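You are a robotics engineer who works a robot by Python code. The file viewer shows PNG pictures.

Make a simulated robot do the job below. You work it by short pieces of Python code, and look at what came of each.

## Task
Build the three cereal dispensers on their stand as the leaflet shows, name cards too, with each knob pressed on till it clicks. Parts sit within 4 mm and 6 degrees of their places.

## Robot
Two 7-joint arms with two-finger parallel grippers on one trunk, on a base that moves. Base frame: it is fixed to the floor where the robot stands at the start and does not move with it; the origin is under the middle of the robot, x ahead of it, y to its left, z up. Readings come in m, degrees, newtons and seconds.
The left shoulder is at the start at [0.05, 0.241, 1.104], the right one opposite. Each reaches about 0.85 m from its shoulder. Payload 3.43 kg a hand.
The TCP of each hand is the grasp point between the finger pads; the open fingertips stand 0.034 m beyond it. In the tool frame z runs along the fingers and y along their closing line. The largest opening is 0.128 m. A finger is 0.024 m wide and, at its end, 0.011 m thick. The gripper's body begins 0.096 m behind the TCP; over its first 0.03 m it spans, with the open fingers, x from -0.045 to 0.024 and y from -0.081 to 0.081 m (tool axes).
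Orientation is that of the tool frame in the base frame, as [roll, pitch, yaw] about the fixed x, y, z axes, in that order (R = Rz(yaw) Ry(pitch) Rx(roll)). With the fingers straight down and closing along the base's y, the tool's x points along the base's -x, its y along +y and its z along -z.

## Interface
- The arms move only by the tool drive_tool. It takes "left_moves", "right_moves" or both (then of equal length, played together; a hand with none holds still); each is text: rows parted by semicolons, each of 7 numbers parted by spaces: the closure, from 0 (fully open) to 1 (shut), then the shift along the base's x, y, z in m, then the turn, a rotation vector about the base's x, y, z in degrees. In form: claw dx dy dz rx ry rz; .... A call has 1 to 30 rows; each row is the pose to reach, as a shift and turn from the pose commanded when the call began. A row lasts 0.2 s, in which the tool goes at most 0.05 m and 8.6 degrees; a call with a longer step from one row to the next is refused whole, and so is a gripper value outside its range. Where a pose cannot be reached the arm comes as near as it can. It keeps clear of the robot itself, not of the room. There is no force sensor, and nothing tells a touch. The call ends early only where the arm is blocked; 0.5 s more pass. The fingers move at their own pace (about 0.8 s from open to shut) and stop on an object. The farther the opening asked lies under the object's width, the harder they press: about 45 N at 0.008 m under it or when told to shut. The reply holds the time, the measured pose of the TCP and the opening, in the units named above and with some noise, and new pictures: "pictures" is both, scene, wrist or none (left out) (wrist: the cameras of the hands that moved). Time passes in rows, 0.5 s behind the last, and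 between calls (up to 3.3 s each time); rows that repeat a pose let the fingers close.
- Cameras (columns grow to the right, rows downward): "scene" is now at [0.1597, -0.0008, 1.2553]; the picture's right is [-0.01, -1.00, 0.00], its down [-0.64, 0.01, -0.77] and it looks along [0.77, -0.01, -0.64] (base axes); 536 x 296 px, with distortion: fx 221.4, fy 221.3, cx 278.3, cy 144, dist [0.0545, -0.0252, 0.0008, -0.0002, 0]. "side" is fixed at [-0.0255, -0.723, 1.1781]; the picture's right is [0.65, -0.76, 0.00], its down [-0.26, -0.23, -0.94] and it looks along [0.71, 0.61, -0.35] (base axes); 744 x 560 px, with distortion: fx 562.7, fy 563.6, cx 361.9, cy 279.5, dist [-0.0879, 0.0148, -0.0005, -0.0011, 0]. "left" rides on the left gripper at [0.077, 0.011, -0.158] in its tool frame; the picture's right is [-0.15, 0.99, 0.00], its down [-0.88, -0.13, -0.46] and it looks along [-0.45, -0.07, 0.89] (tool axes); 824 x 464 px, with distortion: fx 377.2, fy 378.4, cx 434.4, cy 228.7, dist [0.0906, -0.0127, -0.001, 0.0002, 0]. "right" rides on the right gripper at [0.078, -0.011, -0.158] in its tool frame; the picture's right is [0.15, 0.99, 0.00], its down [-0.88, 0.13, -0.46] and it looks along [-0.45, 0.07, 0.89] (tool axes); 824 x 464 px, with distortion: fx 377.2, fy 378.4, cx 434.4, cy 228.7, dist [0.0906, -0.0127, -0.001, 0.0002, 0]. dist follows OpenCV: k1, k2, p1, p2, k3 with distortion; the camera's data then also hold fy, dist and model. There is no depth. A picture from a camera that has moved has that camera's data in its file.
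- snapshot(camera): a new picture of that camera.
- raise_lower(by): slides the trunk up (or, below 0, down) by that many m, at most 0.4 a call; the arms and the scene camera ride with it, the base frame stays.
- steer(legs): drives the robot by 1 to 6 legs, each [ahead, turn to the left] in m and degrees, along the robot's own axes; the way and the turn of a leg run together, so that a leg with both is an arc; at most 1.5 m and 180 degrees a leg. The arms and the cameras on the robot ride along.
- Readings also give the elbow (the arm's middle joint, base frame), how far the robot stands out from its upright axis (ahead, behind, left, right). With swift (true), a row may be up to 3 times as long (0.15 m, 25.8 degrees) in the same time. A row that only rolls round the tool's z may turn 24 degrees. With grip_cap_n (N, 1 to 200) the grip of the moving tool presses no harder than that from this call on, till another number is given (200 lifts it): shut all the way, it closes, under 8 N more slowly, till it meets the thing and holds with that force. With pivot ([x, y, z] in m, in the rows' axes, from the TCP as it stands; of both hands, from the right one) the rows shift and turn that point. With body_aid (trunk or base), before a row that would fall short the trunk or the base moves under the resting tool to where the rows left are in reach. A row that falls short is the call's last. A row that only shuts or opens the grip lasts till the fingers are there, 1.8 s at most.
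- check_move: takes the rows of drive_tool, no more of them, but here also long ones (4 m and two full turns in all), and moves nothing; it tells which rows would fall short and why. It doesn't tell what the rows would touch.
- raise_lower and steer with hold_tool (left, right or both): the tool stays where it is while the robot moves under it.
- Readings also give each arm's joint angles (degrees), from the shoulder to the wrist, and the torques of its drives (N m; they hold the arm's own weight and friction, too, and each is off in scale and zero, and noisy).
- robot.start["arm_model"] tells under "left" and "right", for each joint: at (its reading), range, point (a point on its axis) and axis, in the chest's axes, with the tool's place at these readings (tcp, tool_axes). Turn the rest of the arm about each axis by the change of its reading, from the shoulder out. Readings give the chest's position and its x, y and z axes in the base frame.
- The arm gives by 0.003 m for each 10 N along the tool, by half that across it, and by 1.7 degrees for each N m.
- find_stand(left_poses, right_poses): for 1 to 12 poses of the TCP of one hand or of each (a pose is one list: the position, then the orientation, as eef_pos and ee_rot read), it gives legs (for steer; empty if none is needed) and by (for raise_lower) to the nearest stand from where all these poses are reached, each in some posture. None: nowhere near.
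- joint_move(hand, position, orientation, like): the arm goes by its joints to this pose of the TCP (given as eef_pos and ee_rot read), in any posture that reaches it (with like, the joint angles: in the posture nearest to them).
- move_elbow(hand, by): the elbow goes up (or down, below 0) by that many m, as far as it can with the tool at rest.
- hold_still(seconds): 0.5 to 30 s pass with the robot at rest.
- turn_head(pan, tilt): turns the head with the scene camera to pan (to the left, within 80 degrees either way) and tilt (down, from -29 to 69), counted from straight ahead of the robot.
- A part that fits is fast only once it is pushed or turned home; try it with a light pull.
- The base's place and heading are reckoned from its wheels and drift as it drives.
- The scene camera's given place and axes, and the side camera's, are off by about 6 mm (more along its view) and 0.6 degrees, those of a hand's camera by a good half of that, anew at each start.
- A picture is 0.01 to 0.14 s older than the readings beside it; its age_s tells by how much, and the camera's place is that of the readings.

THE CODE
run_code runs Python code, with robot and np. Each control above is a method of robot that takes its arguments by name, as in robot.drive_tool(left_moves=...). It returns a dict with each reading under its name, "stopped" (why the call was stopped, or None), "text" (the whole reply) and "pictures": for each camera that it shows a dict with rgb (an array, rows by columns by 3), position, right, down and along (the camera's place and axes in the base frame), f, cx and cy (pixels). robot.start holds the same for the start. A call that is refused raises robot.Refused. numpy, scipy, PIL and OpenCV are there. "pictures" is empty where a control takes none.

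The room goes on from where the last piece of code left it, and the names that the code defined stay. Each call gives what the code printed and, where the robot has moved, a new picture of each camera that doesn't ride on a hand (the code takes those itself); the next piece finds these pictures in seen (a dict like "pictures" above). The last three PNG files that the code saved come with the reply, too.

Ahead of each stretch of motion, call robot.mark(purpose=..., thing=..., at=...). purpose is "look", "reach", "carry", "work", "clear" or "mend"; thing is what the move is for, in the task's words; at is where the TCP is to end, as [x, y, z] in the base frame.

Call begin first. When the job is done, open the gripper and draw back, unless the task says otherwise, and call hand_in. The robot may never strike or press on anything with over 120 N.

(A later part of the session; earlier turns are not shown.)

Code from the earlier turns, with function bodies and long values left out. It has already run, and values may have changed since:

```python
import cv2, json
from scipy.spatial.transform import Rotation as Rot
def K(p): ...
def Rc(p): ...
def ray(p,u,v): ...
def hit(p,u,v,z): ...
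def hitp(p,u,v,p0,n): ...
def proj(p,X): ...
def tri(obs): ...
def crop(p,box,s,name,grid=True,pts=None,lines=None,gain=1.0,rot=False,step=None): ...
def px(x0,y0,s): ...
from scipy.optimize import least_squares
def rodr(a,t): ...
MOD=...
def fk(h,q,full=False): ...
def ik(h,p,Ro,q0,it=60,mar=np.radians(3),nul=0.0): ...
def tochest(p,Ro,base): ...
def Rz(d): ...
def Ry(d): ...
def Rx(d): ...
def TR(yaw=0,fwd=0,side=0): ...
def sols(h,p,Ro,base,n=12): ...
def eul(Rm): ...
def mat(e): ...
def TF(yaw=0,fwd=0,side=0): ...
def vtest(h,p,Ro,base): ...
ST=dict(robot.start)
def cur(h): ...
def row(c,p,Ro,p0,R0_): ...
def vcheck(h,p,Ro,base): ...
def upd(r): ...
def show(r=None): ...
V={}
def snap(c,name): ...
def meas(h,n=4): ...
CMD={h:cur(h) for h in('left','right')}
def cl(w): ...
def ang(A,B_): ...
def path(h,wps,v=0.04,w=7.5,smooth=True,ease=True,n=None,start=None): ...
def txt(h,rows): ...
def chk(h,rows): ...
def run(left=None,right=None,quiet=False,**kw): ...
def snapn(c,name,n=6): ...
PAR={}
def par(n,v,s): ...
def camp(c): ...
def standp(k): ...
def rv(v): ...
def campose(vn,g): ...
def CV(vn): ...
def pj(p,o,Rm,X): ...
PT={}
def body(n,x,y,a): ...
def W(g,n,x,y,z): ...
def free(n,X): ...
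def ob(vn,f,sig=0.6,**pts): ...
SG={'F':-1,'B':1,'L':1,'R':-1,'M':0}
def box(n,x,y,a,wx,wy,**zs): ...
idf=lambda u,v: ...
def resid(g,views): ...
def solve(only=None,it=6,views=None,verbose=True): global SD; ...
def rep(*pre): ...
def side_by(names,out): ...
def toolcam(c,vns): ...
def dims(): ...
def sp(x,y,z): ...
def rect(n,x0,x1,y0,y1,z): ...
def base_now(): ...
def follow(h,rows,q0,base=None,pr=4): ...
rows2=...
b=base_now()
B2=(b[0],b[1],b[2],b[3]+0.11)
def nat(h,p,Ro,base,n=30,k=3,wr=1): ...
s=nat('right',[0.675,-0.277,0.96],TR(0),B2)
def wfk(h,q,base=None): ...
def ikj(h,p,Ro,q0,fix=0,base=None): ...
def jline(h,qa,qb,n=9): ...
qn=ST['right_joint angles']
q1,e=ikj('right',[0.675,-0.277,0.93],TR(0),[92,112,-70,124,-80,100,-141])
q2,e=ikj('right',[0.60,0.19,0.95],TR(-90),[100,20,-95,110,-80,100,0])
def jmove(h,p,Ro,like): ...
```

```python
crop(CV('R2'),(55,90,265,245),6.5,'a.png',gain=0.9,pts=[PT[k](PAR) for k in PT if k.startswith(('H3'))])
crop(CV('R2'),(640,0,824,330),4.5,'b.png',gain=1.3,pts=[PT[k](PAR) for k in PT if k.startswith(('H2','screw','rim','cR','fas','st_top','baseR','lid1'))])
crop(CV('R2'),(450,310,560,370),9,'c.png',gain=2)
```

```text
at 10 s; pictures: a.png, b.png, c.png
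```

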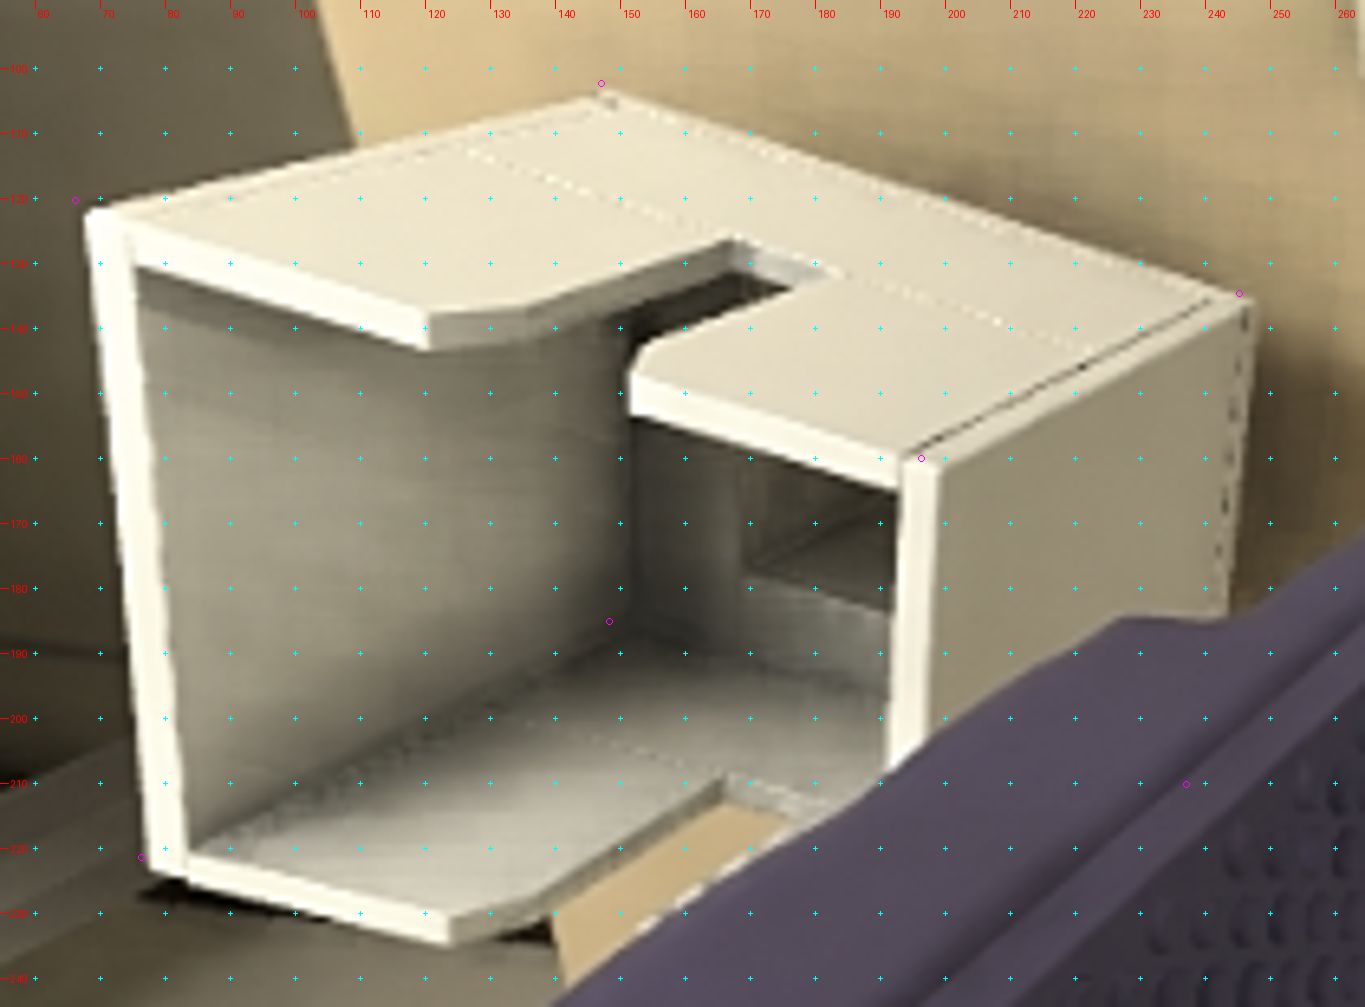

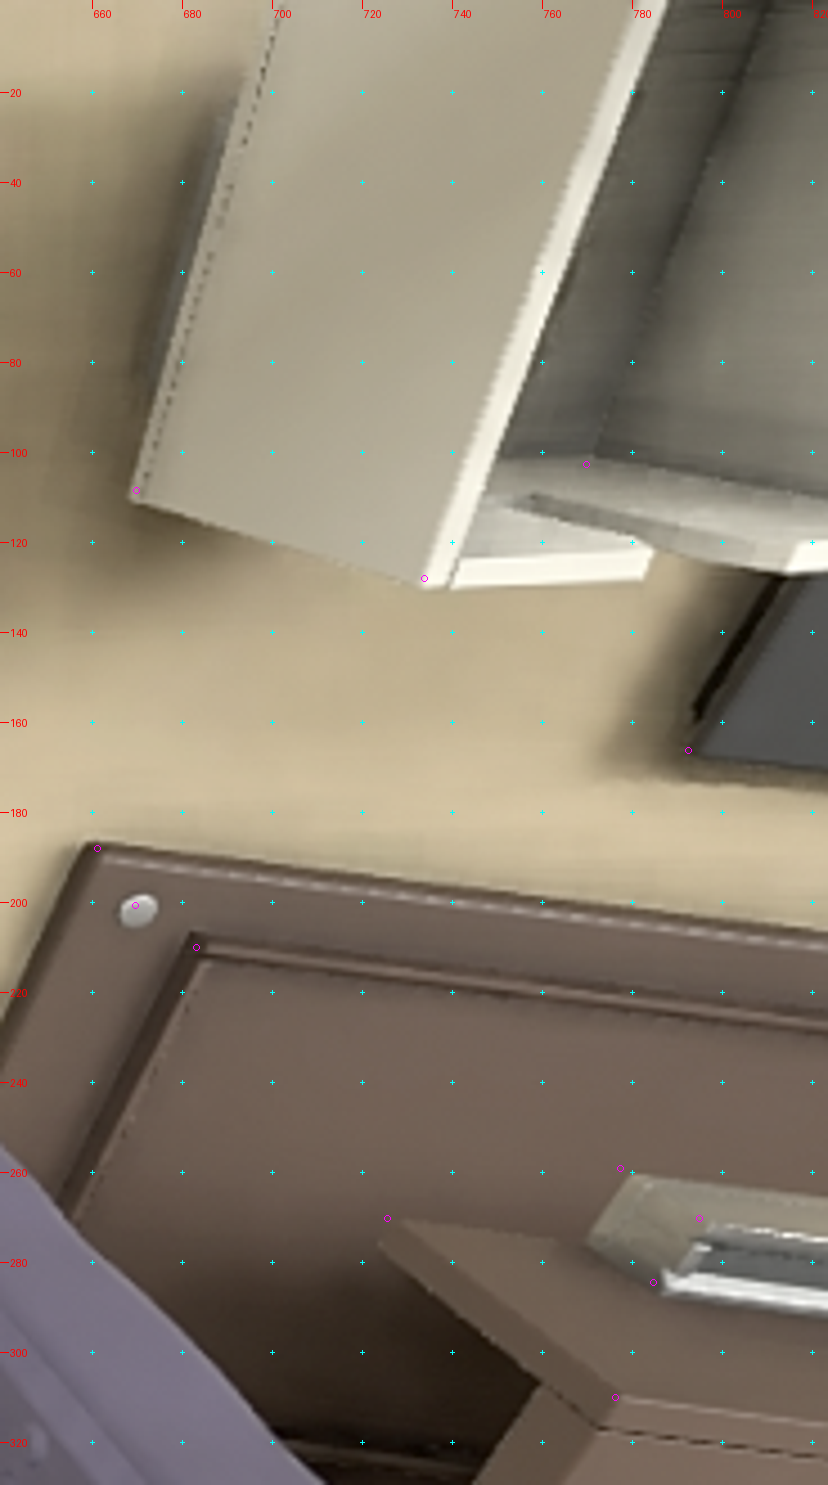

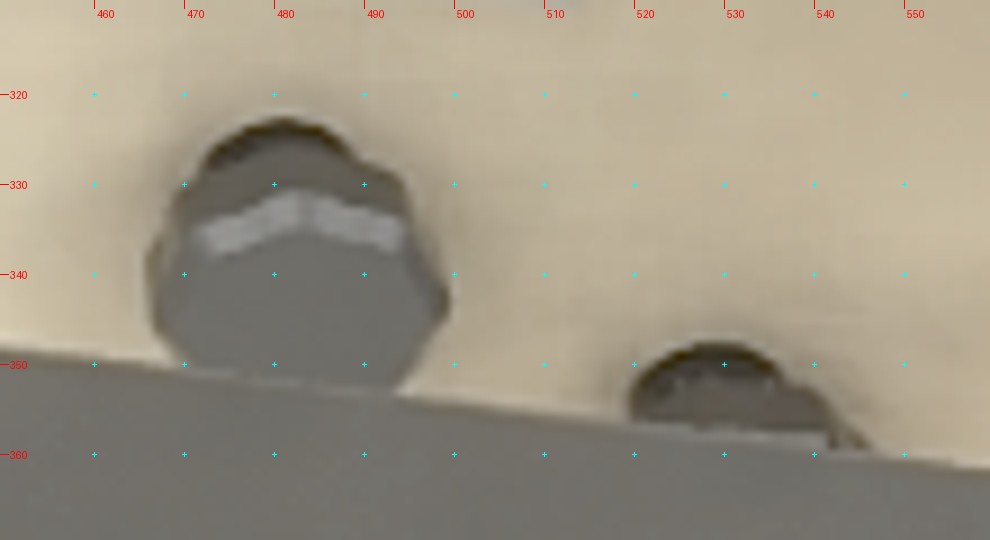

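```python
NL=[0]
def edge(vn,f,a,b,pts,sig=0.6):
    cv=CV(vn);A=np.array(PT[a](PAR));B_=np.array(PT[b](PAR));ts=np.linspace(-0.1,1.1,241);uv=proj(cv,A+ts[:,None]*(B_-A))
    for q in pts:
        NL[0]+=1;n=f'e{NL[0]}';t0=ts[np.argmin(np.linalg.norm(uv-f(*q),axis=1))];par(n+'.t',t0,1)
        PT[n]=lambda g,n=n:tuple(np.array(PT[a](g))*(1-g[n+'.t'])+np.array(PT[b](g))*g[n+'.t']);ob(vn,f,sig,**{n:q})
f=px(230,0,3.8)
ob('R2',f,tray_BRt=(685,1129),tray_BLt=(1081,1174),gr_TR=(125,79),gr_TL=(551,161),pu_TR=(144,336),pu_TL=(540,402),rack_BL=(641,469))
edge('R2',f,'tray_FRt','tray_BRt',[(828,20),(760,545)]);edge('R2',f,'tray_FLt','tray_BLt',[(1404,110),(1250,625)])
ob('R2',px(55,90,6.5),H3_FRt=(84,211),H3_FLt=(942,465),H3_BRt=(148,868),H3_FRb=(610,90),H3_FLb=(1256,301))
ob('R2',px(640,0,4.5),H2_BRt=(421,588),H2_BRb=(128,498),screwFR=(139,910),baseR=(98,853),rimR=(198,947),cR_FBR=(630,1174),cR_BTR=(660,1293),cR_FTR=(705,1222),st_topFR=(620,1395),fasR=(398,1219),lid1_BR=(692,757))
ob('R2',px(450,310,9),knob2=(295,315,2))
solve()
rep('left','right','st','tray','H2','H3','or','gr','pu');dims()
cv=CV('R2');f=px(55,90,6.5)
def loc(n,X): 
    d=np.array(X)-[PAR[n+'.x'],PAR[n+'.y'],0];return Rz(-np.degrees(PAR[n+'.a']))@d
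nx=Rz(np.degrees(PAR['H3.a']))[:,0]
for nm,q,xx in[('slot bot R',(735,238),-1),('slot bot L',(838,272),-1),('mouth R',(428,313),-1),('mouth L',(628,372),-1),('chamfer R',(520,305),-1),('back slot bot inner',(725,775),0.89)]:
    print(nm,loc('H3',hitp(cv,*f(*q),W(PAR,'H3',xx*PAR['Hd'],0,0),nx)))
print('inner corner',loc('H3',hit(cv,*f(135,265),PAR['Hz'])))
f=px(230,0,3.8);print('tray wall inner',loc('tray',hit(cv,*f(775,545),PAR['tz'])),loc('tray',hit(cv,*f(1235,625),PAR['tz'])))
print('card',hit(cv,*f(330,98),PAR['cz']),hit(cv,*f(327,122),PAR['cz']))
print('rim inner',[loc('st',hit(CV('L1'),*px(0,90,6.5)(*q),PAR['rz'])) for q in[(712,252),(738,470),(680,250),(707,455)]])
```

```text
scene0 rms 0.58 []
side0 rms 0.74 []
right0 rms 0.54 []
left0 rms 0.85 [('H3_FRt', [-2.6, 0.0])]
L1 rms 0.73 [('H1_BLt', [2.0, 0.4])]
R1 rms 0.64 []
S2 rms 0.63 []
TL rms 0.66 []
TR rms 0.60 []
R2 rms 0.72 []
left .t0=1.29(0.34) .r0=-0.22(0.10) .t1=-0.36(0.51) .r1=0.36(0.08) .t2=-7.36(1.57) .r2=0.08(0.07)
right .t0=1.98(0.32) .r0=0.16(0.09) .t1=-1.49(0.45) .r1=0.01(0.08) .t2=7.85(1.49) .r2=-0.06(0.07)
st .x=801.15(0.77) .y=161.62(0.47) .a=0.22(0.07)
tray .x=681.46(0.87) .y=-218.07(0.49) .a=0.53(0.11)
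H2 .x=587.50(0.72) .y=-56.79(0.49) .a=10.32(0.34)
H3 .x=733.74(0.90) .y=-477.39(0.85) .a=-10.31(0.22)
or .x=568.97(0.89) .y=-369.34(0.72) .a=0.58(0.57)
gr .x=613.82(0.81) .y=-368.86(0.64) .a=0.10(0.33)
pu .x=658.55(0.83) .y=-368.64(0.65) .a=0.26(0.38)
{'zs': 878.8, 'pitch': 135.2, 'hh': 25.3, 'xf': -75.1, 'xb': 89.9, 'hw': 209.8, 'zf': 834.8, 'sx': -87.9, 'sxb': 70.0, 'sy': 198.0, 'sz': 729.7, 'bx': -98.1, 'by': 209.2, 'bz': 726.2, 'rx': -82.1, 'ry': 185.2, 'rz': 734.1, 'cx0': -88.7, 'cx1': -76.7, 'cl': 45.0, 'cz1': 848.3, 'cz0': 834.3, 'lw': 53.2, 'lz': 730.8, 'lk': 752.1, 'Hw': 37.4, 'Hd': 37.6, 'Hz': 823.6, 'Hb': 749.3, 'tl': 178.8, 'tw': 59.6, 'tz': 738.8, 'pw': 52.8, 'pz': 887.3, 'cw': 39.9, 'cz': 764.2, 'cp': 45.0, 'fx': 11.6, 'fy': 64.5, 'fz': 33.9}
slot bot R [-0.0376 -0.0053  0.7816]
slot bot L [-0.0376  0.0056  0.7819]
mouth R [-0.0376 -0.0088  0.8235]
mouth L [-0.0376  0.0086  0.8231]
chamfer R [-0.0376 -0.0058  0.8155]
back slot bot inner [ 0.0334 -0.0047  0.783 ]
inner corner [-0.0333 -0.0337  0.8236]
tray wall inner [ 0.0049 -0.0564  0.7388] [0.0092 0.0574 0.7388]
card [ 0.6103 -0.3711  0.7642] [ 0.6143 -0.3717  0.7642]
rim inner [array([-0.0814, -0.1799,  0.7341]), array([-0.0361, -0.1797,  0.7341]), array([-0.0801, -0.1853,  0.7341]), array([-0.0377, -0.1849,  0.7341])]
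at 10 s; pictures: none, as the robot has not moved
```

```python
def T(p,Rm=np.eye(3)):
    M=np.eye(4);M[:3,:3]=Rm;M[:3,3]=p;return M
def yaw(n): return np.degrees(PAR[n+'.a'])
def BT(n,z=0.): return T([PAR[n+'.x'],PAR[n+'.y'],z],Rz(yaw(n)))
def wp(M,*a): return (M[:3,3].copy(),M[:3,:3].copy(),*a)
ZT=0.720
# tray frame: origin at the lower outer edge of the gripped wall, x into the tray
Ttray=BT('tray',ZT)@T([0,-PAR['tw'],0],Rz(90))
Gtray=T([0.0014,0,0.0405],TR(-90))
g=Ttray@Gtray;print(g)
def trayat(x,y,z,tilt=0): return BT('st')@T([x,y,z],Ry(-tilt))@Gtray
down=path('right',[(g[:3,3]+[0,0,0.05],g[:3,:3],cl(0.03)),wp(g,cl(0.03),0.02)])
shut=[(1.,g[:3,3],g[:3,:3])]
lift=path('right',[(g[:3,3]+[0,0,0.02],None,1,0.015),(g[:3,3]+[0.005,0.005,0.15],None),([0.71,-0.2,0.952],TR(-14)),([0.72,-0.05,0.955],TR(-42)),([0.66,0.11,0.955],TR(-74)),wp(trayat(-0.219,0.027,0.905)),wp(trayat(-0.219,0.027,0.81),1,0.03),wp(trayat(-0.19,0.026,0.795),1,0.025),wp(trayat(-0.152,0.015,0.785,2),1,0.025),wp(trayat(-0.127,0.0,0.745,9),1,0.02)],start=shut[0])
print(len(down),len(lift),chk('right',down+shut+lift))
```

```text
[[-1.     -0.0092  0.      0.682 ]
 [-0.0092  1.      0.     -0.2763]
 [ 0.      0.     -1.      0.7605]
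 [ 0.      0.      0.      1.    ]]
7 28 every row is in reach
at 10 s; pictures: scene, side
```

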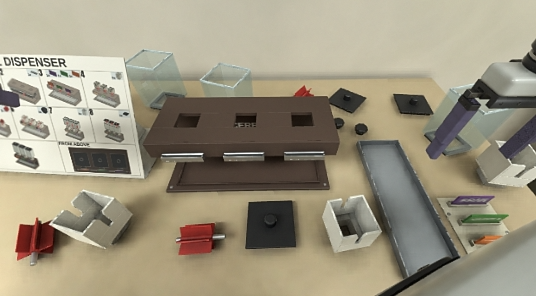

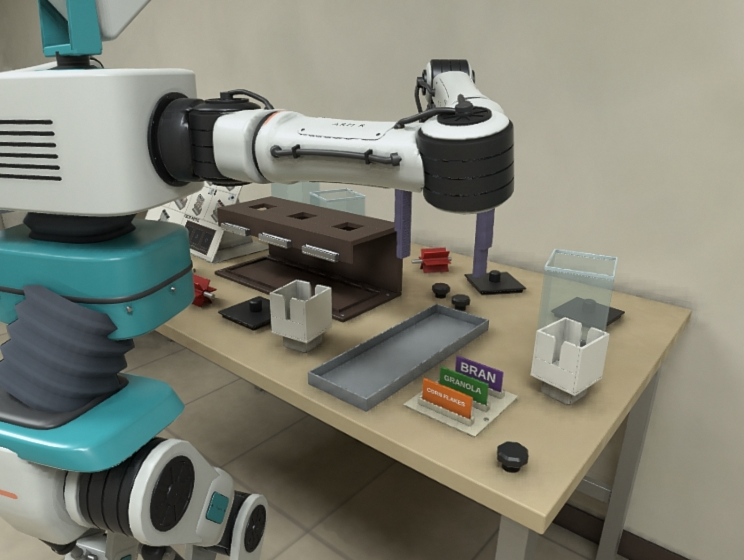

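```python
def setclaw(rows,c): return [(c,p,Ro) for _,p,Ro in rows]
def hold(h,c,n=1): return [(c,*CMD[h])]*n
down=setclaw(down,cl(0.03))
run(right=down)
snapn('right','R3',3)
run(right=hold('right',1.))
snapn('right','R4',3);snapn('side','D2',3)
crop(V['D2'],(300,260,520,430),6,'a.png',gain=1.2)
```

```text
right at [ 0.6823 -0.2759  0.7608] err mm [0.3 0.4 0.3] deg [ 0.2  0.  -0. ] w 0.0297 q [80.5, 106.5, -104.4, 121.9, -100.5, 68.6, -138.8] t 12.0
right at [ 0.6824 -0.2759  0.7607] err mm [0.4 0.4 0.2] deg [ 0.2  0.  -0. ] w 0.0026 q [80.5, 106.5, -104.4, 121.9, -100.5, 68.6, -138.7] t 12.7
at 13 s; pictures: scene, side, R4.png, D2.png, a.png
```

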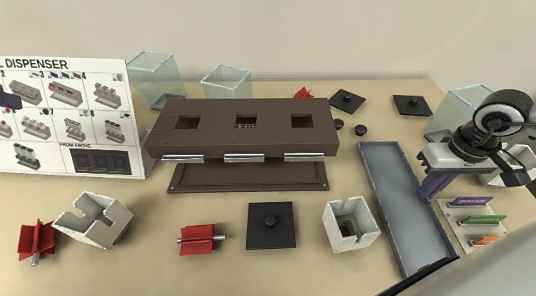

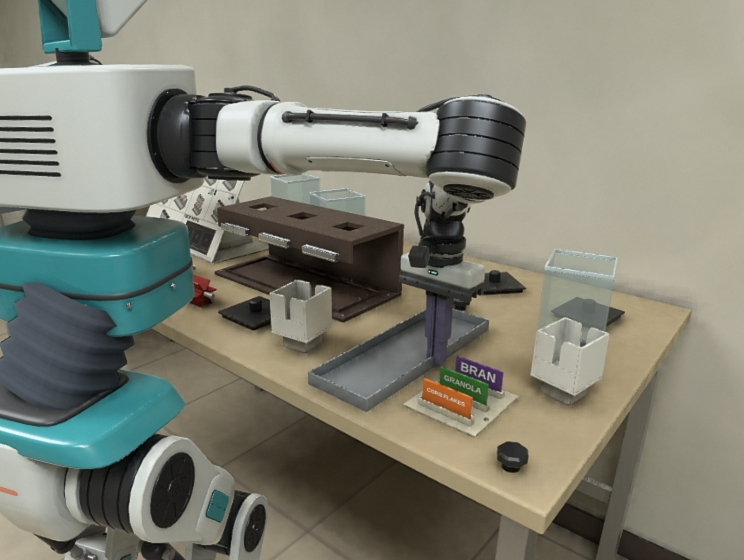

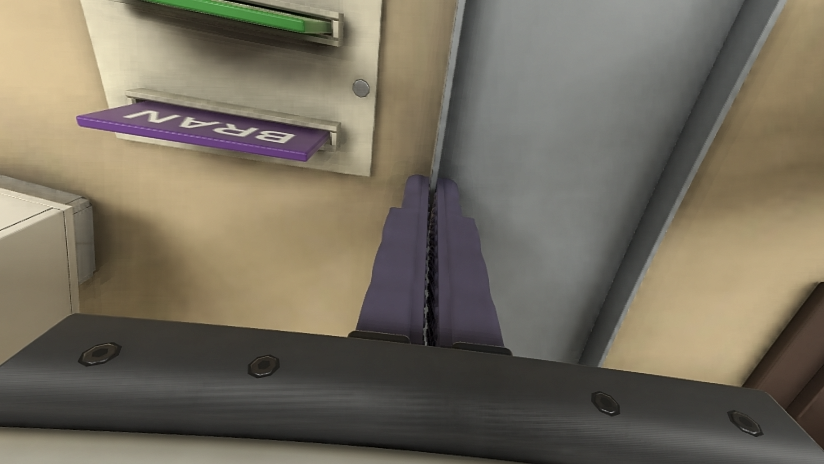

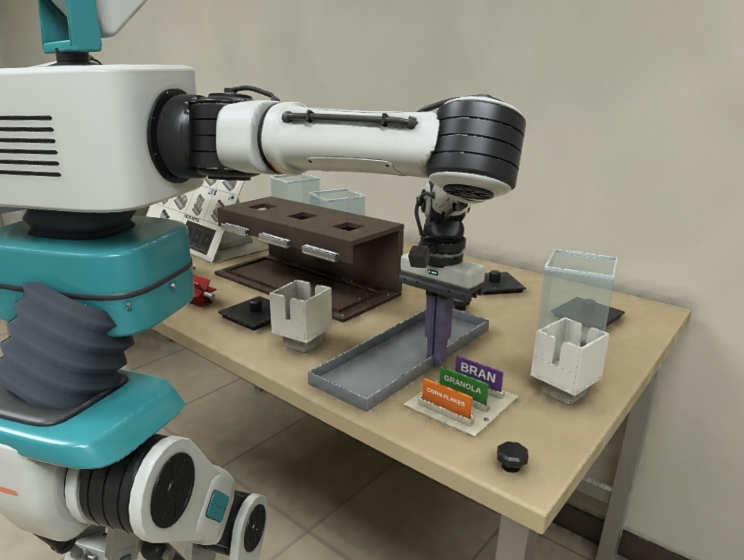

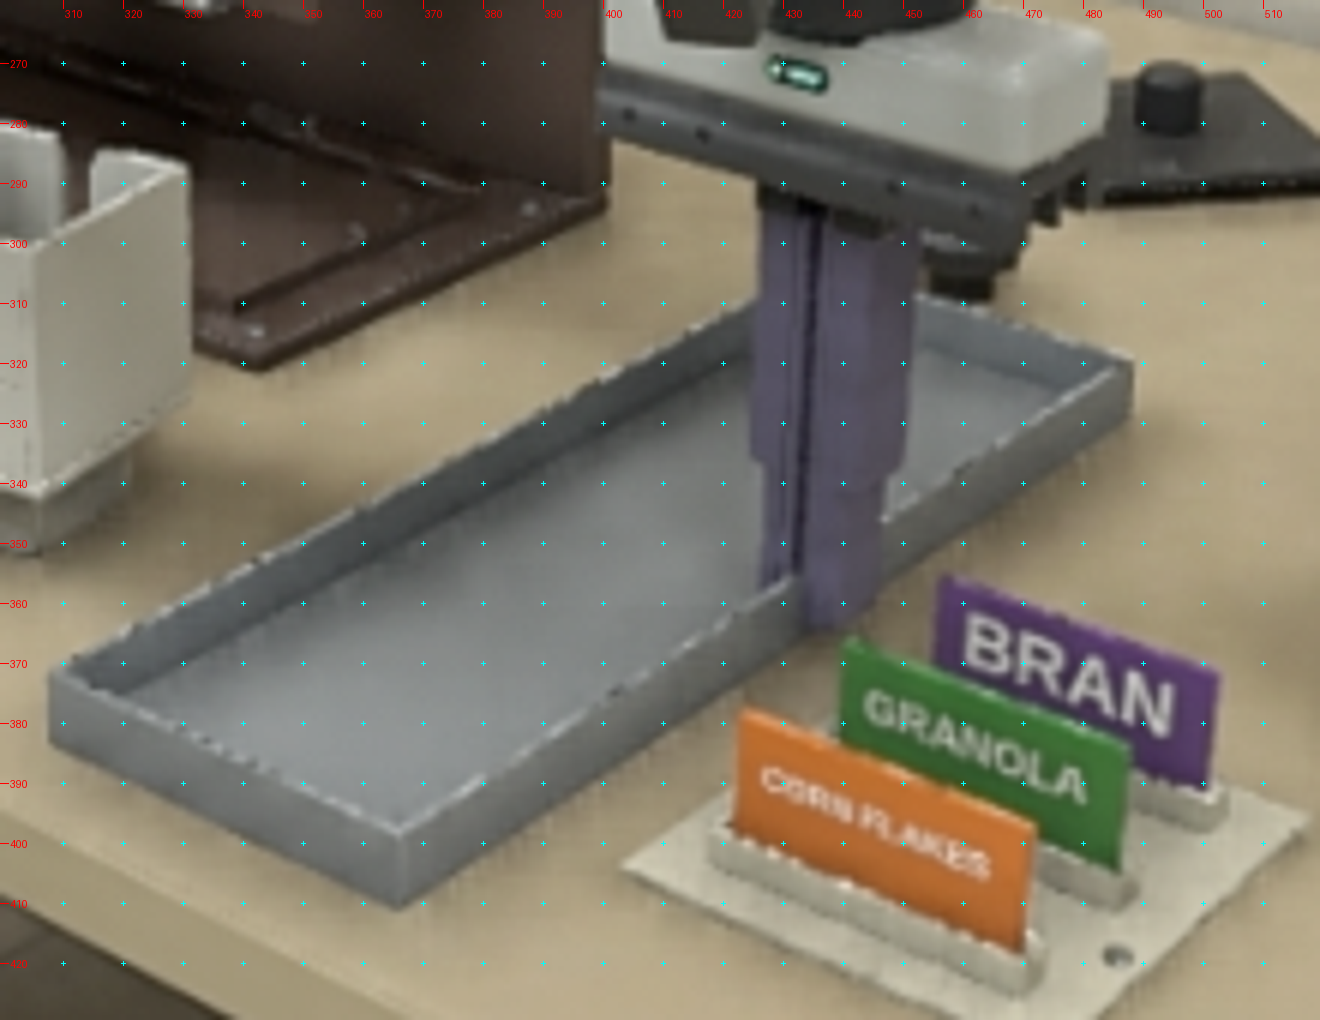

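```python
robot.mark(purpose='carry',thing='drip tray',at=list(map(float,trayat(-0.126,0,0.728,10)[:3,3])))
lift=path('right',[(g[:3,3]+[0,0,0.02],None,1,0.015),(g[:3,3]+[0.005,0.005,0.15],None),([0.71,-0.2,0.952],TR(-14)),([0.72,-0.05,0.955],TR(-42)),([0.66,0.11,0.955],TR(-74)),wp(trayat(-0.219,0.027,0.905))])
print(len(lift),chk('right',lift))
run(right=lift)
snapn('right','R5',3);snapn('scene','S5',4);snapn('side','D3',3)
def trayl(M): 
    O=M@np.linalg.inv(Gtray);return [[(O@[x,y,z,1])[:3] for x,y in[(0,-.179),(.119,-.179),(.119,.179),(0,.179),(0,-.179)]] for z in(0,0.019)]
crop(CV('S5'),(40,130,400,296),4,'a.png',lines=trayl(T(*cur('right'))),grid=False)
crop(CV('R5'),(0,0,824,464),1.7,'b.png',lines=trayl(T(*cur('right'))),grid=False)
```

```text
19 every row is in reach
right at [0.5835 0.1879 0.945 ] err mm [ 0.1  0.1 -0.5] deg [-0.   0.2 -0.2] w 0.0026 q [97.5, 17.5, -82.4, 108.9, -79.8, 96.8, 27.0] t 17.0
at 17 s; pictures: scene, side, D3.png, a.png, b.png
```

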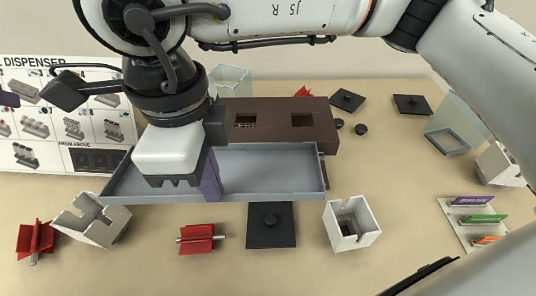

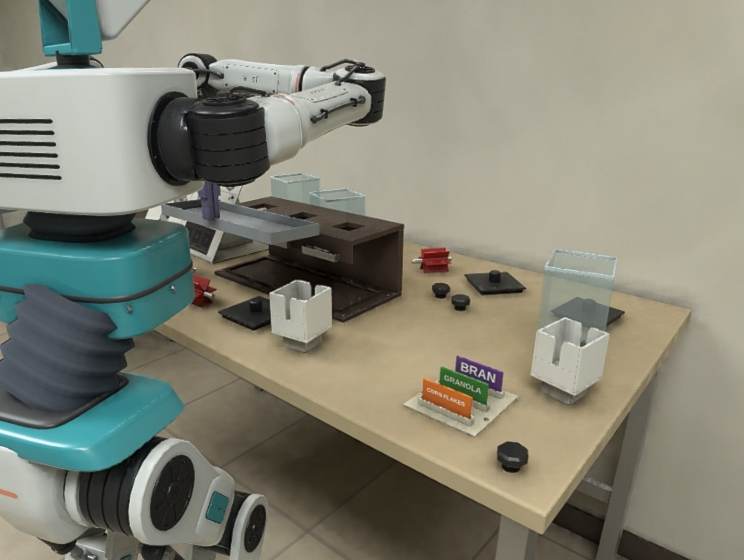

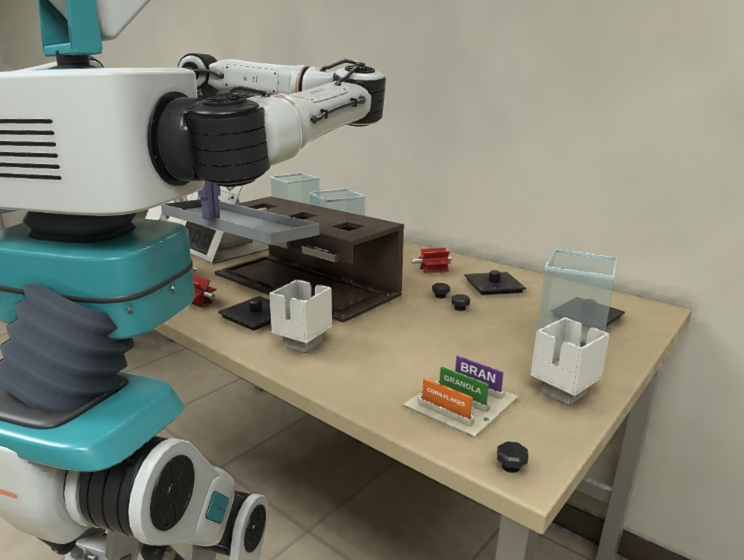

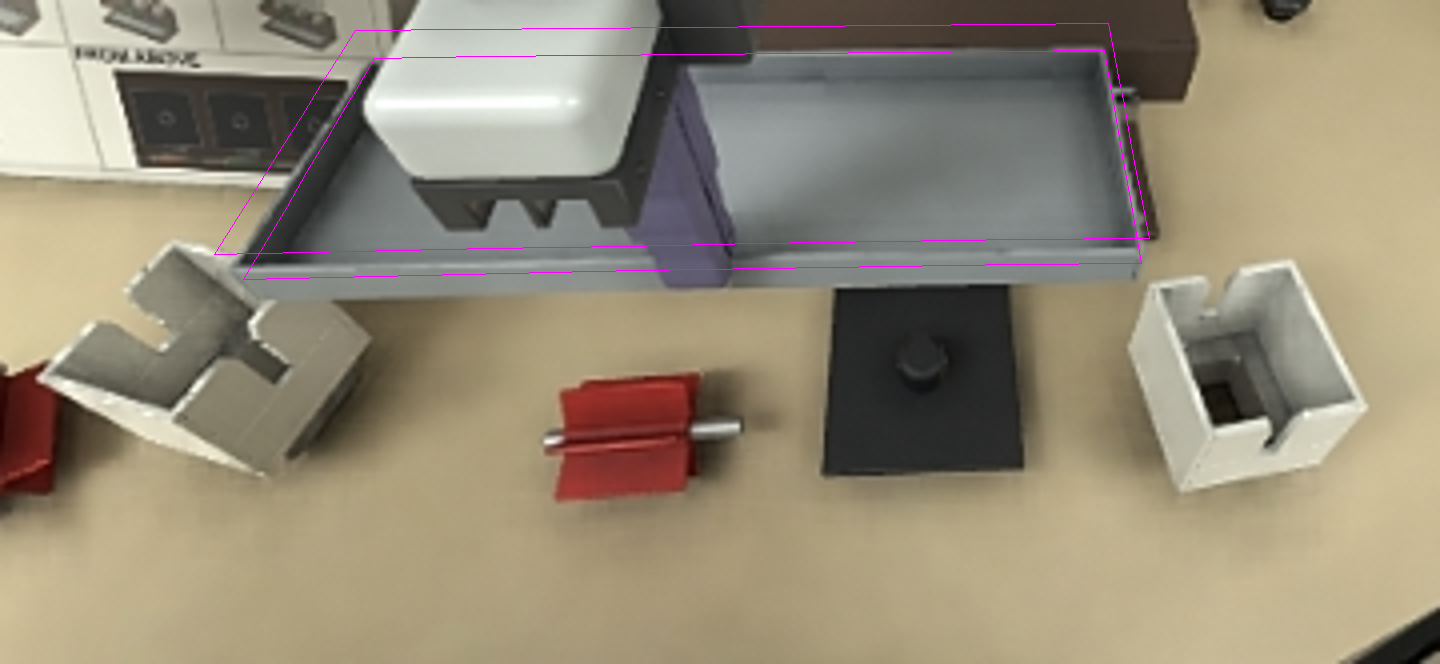

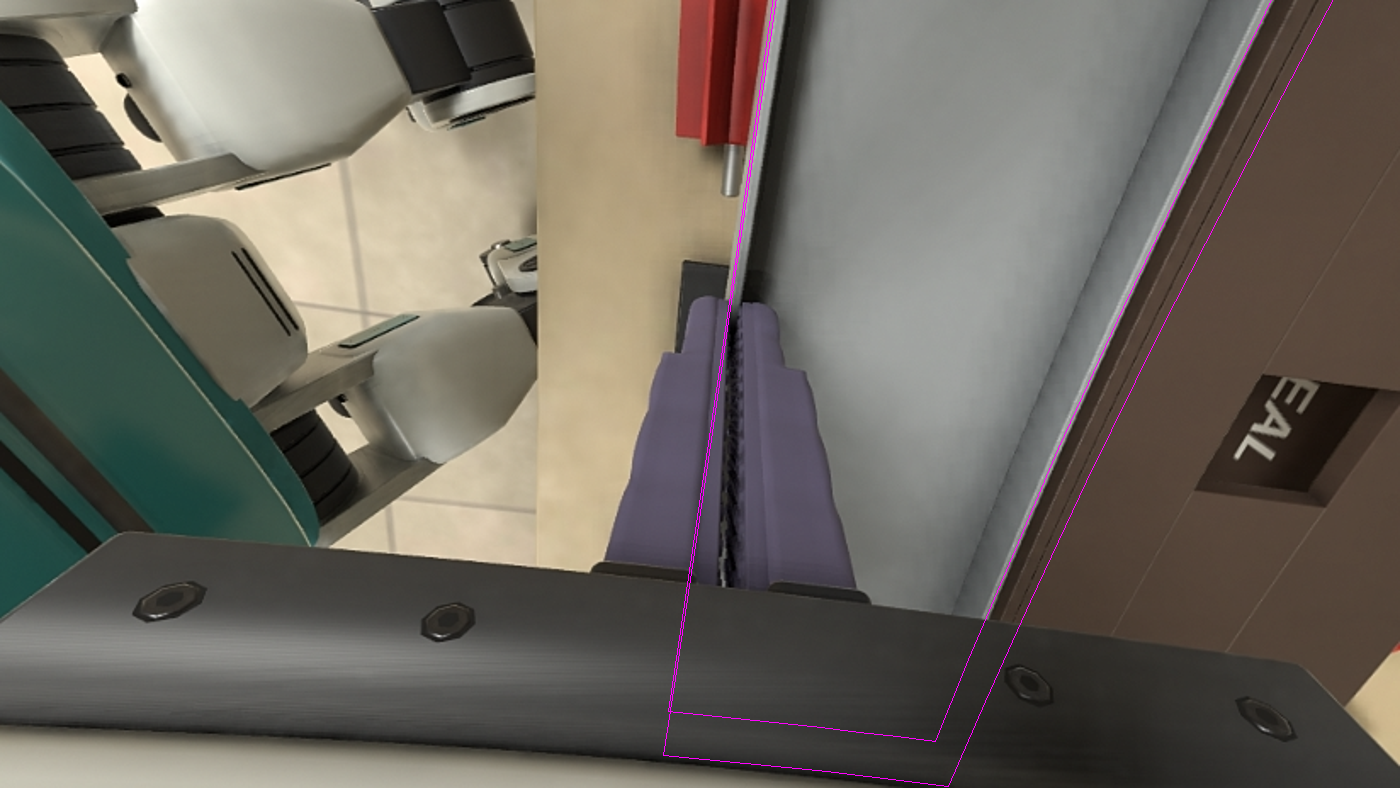

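```python
stat=[PT[k](PAR) for k in PT if k.startswith(('H1','H2','lid1','holeR','st_top','fasR','W2'))]
crop(CV('S5'),(40,130,230,260),7.5,'a.png',pts=stat)
crop(CV('S5'),(210,90,400,260),7.5,'b.png',pts=stat)
crop(CV('D3'),(150,170,340,260),8,'c.png',lines=trayl(T(*cur('right'))))
```

```text
at 17 s; pictures: a.png, b.png, c.png
```

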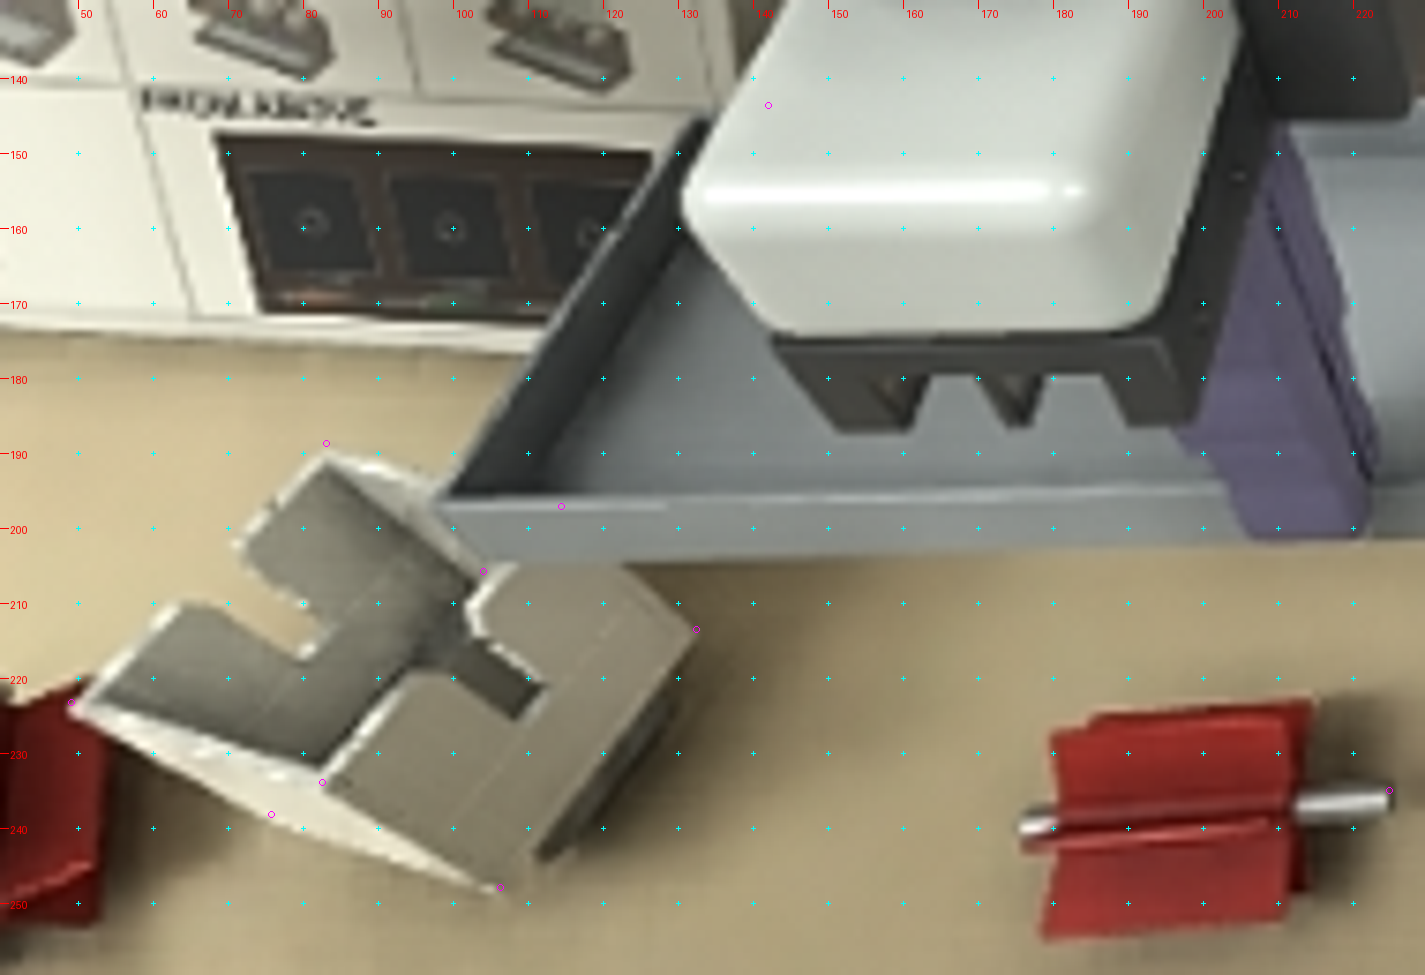

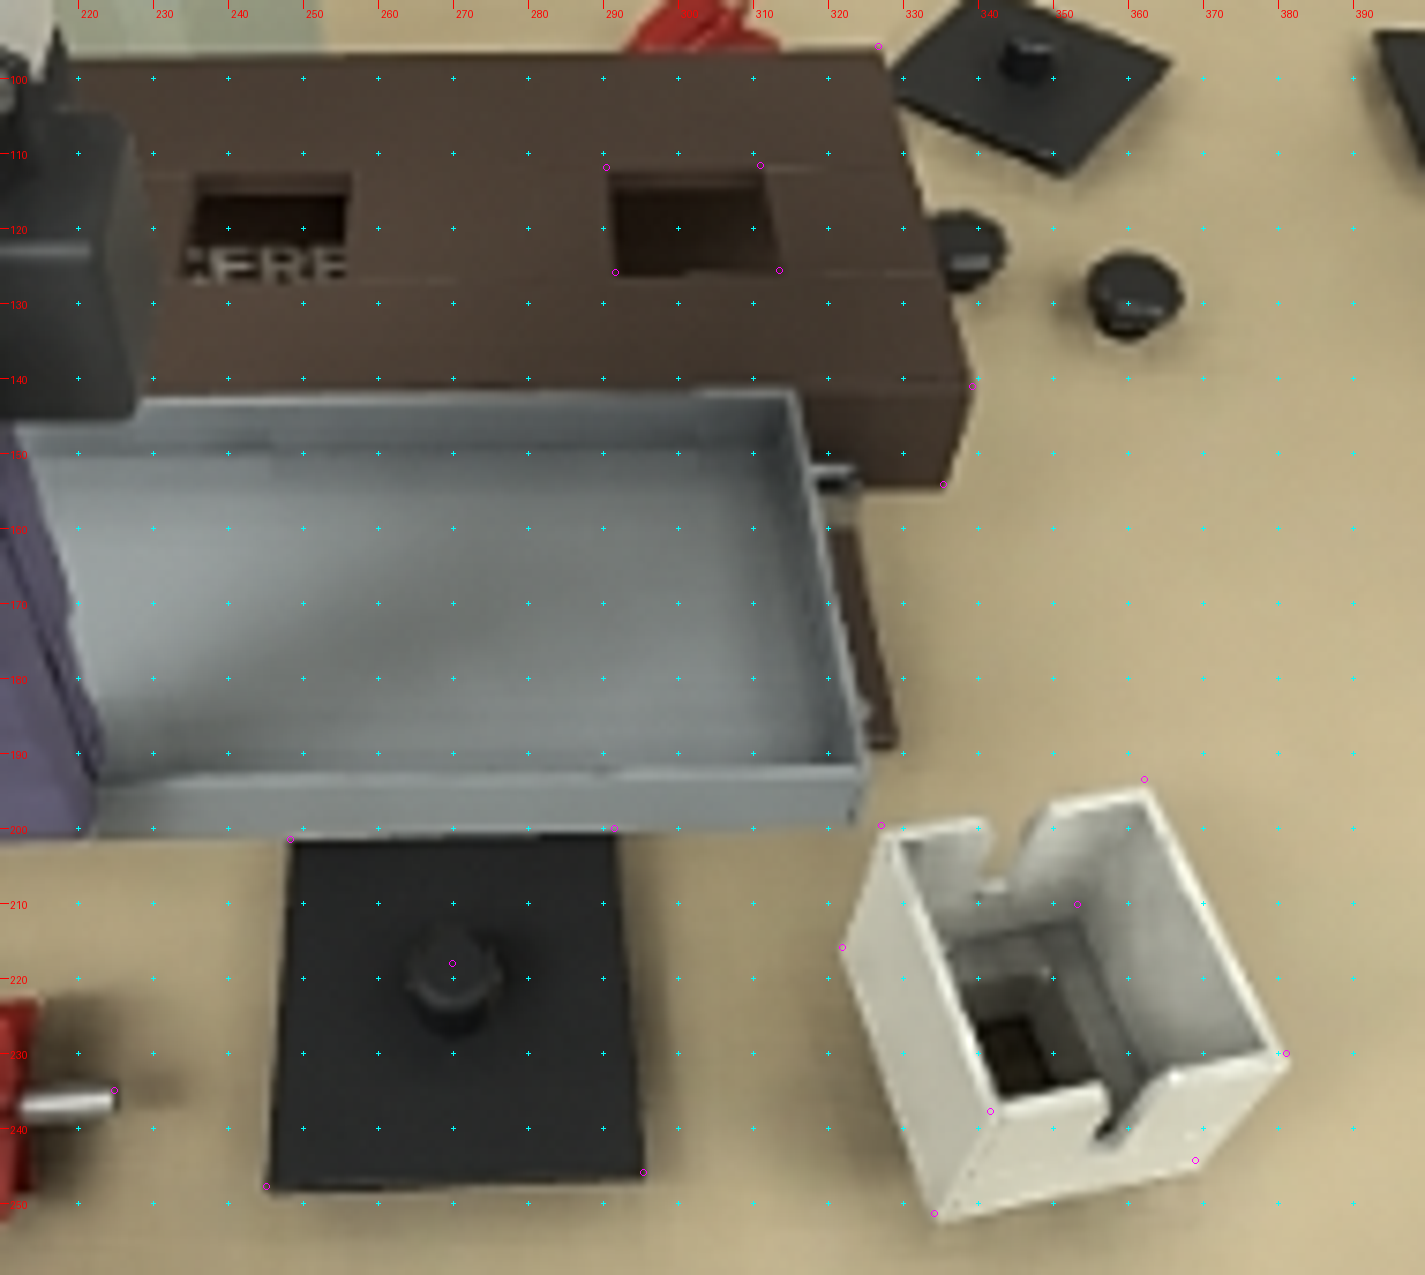

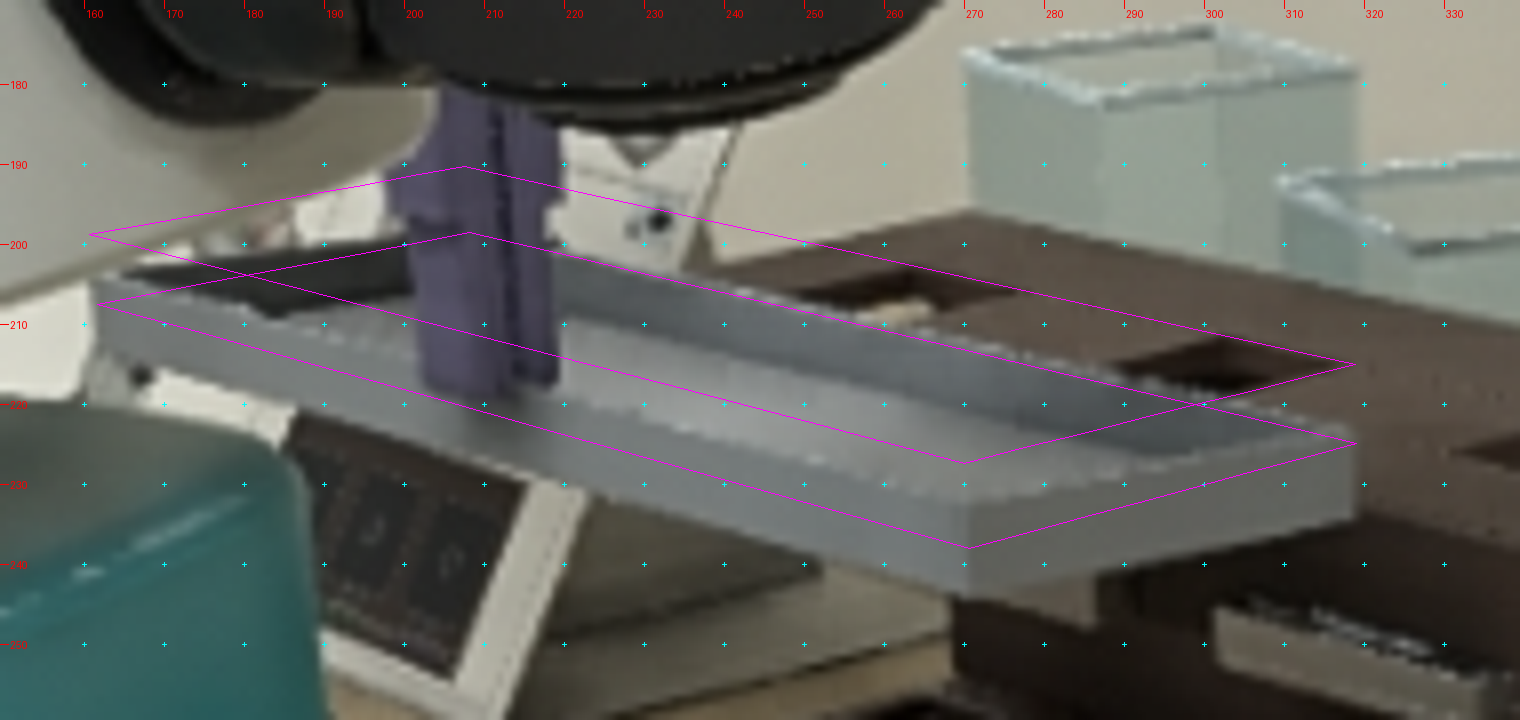

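```python
def prof(p,a,b_,n=40,half=5):
    """sub-pixel offset of the strongest edge across the pixel segment a-b"""
    from scipy.ndimage import map_coordinates
    g_=p['rgb'].astype(float).mean(2);a=np.array(a,float);b_=np.array(b_,float);t=(b_-a)/np.linalg.norm(b_-a);nn=np.array([-t[1],t[0]])
    s=np.arange(-half,half+.01,.1);Q=a+np.linspace(0,1,n)[:,None,None]*(b_-a)+s[None,:,None]*nn
    I=map_coordinates(g_,[Q[...,1],Q[...,0]],order=3).mean(0);d=np.abs(np.gradient(I));k=d.argmax();w=d[max(0,k-8):k+9]**3
    return (s[max(0,k-8):k+9]*w).sum()/w.sum()
print('R5',V['R5']['age_s'],prof(V['R5'],(740,18),(600,325),200))
for i in range(6):
    r=robot.snapshot(camera='right');p=r['pictures']['right'];print(r['taken'],p['age_s'],prof(p,(740,18),(600,325),200))
def body6(n,M):
    for i in range(3):par(f'{n}.t{i}',0,0.03);par(f'{n}.r{i}',0,0.3)
    B6[n]=M
B6={}
def M6(g,n): return B6[n]@T([g[f'{n}.t{i}'] for i in range(3)],rv([g[f'{n}.r{i}'] for i in range(3)]))
def pt6(n,k,fn): PT[f'{n}_{k}']=lambda g:tuple((M6(g,n)@[*fn(g),1])[:3])
def tray6(n,M):
    body6(n,M)
    for A in 'FB':
        for b_ in 'LR':
            for suf,z in(('t',0.019),('b',0)):pt6(n,A+b_+suf,lambda g,A=A,b_=b_,z=z:((A=='B')*2*g['tw'],SG[b_]*g['tl'],z))
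tray6('ta',T(*CMD['right'])@np.linalg.inv(Gtray))
ob('S5',px(40,130,7.5),0.5,ta_FLt=(437,503),ta_BLt=(692,116),H1_BLt=(66,710),H1_BRt=(325,452),H1_FLt=(322,783),H1_FLb=(500,895),H1_FRb=(701,634))
ob('S5',px(210,90,7.5),0.5,ta_FRt=(868,766),ta_FRb=(858,825),ta_BRt=(797,390),holeR_BL=(606,172),holeR_BR=(762,170),holeR_FL=(614,278),holeR_FR=(782,275),st_topBR=(882,48),st_topFR=(975,390),fasR=(947,489),lid1_FL=(264,1191),lid1_FR=(647,1181),H2_BLt=(880,830),H2_BRt=(1148,785),H2_FRt=(1292,1063),H2_FLb=(935,1223),H2_FRb=(1200,1168),H2_BLb=(840,950),knob2=(1135,285),lid2k=(1028,52))
ob('D3',px(150,170,8),ta_FRt=(967,505),ta_FRb=(968,596),ta_BRt=(1355,430),ta_BRb=(1356,519),ta_FLt=(93,277),ta_FLb=(98,350))
edge('R5',px(0,0,1.7),'ta_BLt','ta_BRt',[(1272,3),(988,619)]);edge('R5',px(0,0,1.7),'ta_FLt','ta_FRt',[(773,3),(728,295)],1.0)
solve();rep('ta','st')
```

```text
R5 0.104 2.9754464873730573
 0.104 2.972947292120338
 0.104 2.974564657035235
 0.104 2.9751491309018157
 0.104 2.9743685470786003
 0.104 2.9742857283436868
 0.104 2.974733773900174
scene0 rms 0.57 []
side0 rms 0.75 []
right0 rms 0.55 []
left0 rms 0.88 [('H3_FRt', [-2.7, 0.0])]
L1 rms 0.75 [('H1_BLt', [2.2, 0.3])]
R1 rms 0.65 []
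S2 rms 0.64 []
TL rms 0.68 []
TR rms 0.58 []
R2 rms 0.71 []
S5 rms 0.79 []
D3 rms 0.57 []
R5 rms 0.51 []
ta .t0=-1.21(0.51) .r0=-0.24(0.16) .t1=0.64(0.70) .r1=3.39(0.38) .t2=-10.39(1.46) .r2=-0.18(0.14)
st .x=800.70(0.62) .y=161.60(0.46) .a=0.23(0.07)
at 17 s; pictures: none, as the robot has not moved
```

```python
crop(V['R4'],(400,150,470,230),10,'t/1.png',gain=1.6);crop(V['R5'],(400,150,470,230),10,'t/2.png',gain=1.6)
side_by(['t/1.png','t/2.png'],'a.png')
crop(V['D3'],(185,190,245,240),14,'t/1.png',gain=1.2);crop(V['S5'],(190,170,240,220),14,'t/2.png',gain=1.2)
side_by(['t/1.png','t/2.png'],'b.png')
print(proj(CV('TR'),[[0.012,0,z] for z in(0.034,0.031,0.028,0.0215)]))
print(V['R4']['st']['right_joint torques'],ST['right_joint torques'])
```

```text
[[432.625  176.5402]
 [432.5998 178.5078]
 [432.5739 180.5302]
 [432.5152 185.1117]]
[2.1, 2.31, 5.57, 0.88, -0.03, 0.02, -0.07] [12.85, 0.48, 7.1, -0.79, -0.22, -0.06, -0.12]
at 17 s; pictures: 1.png, 2.png, b.png
```

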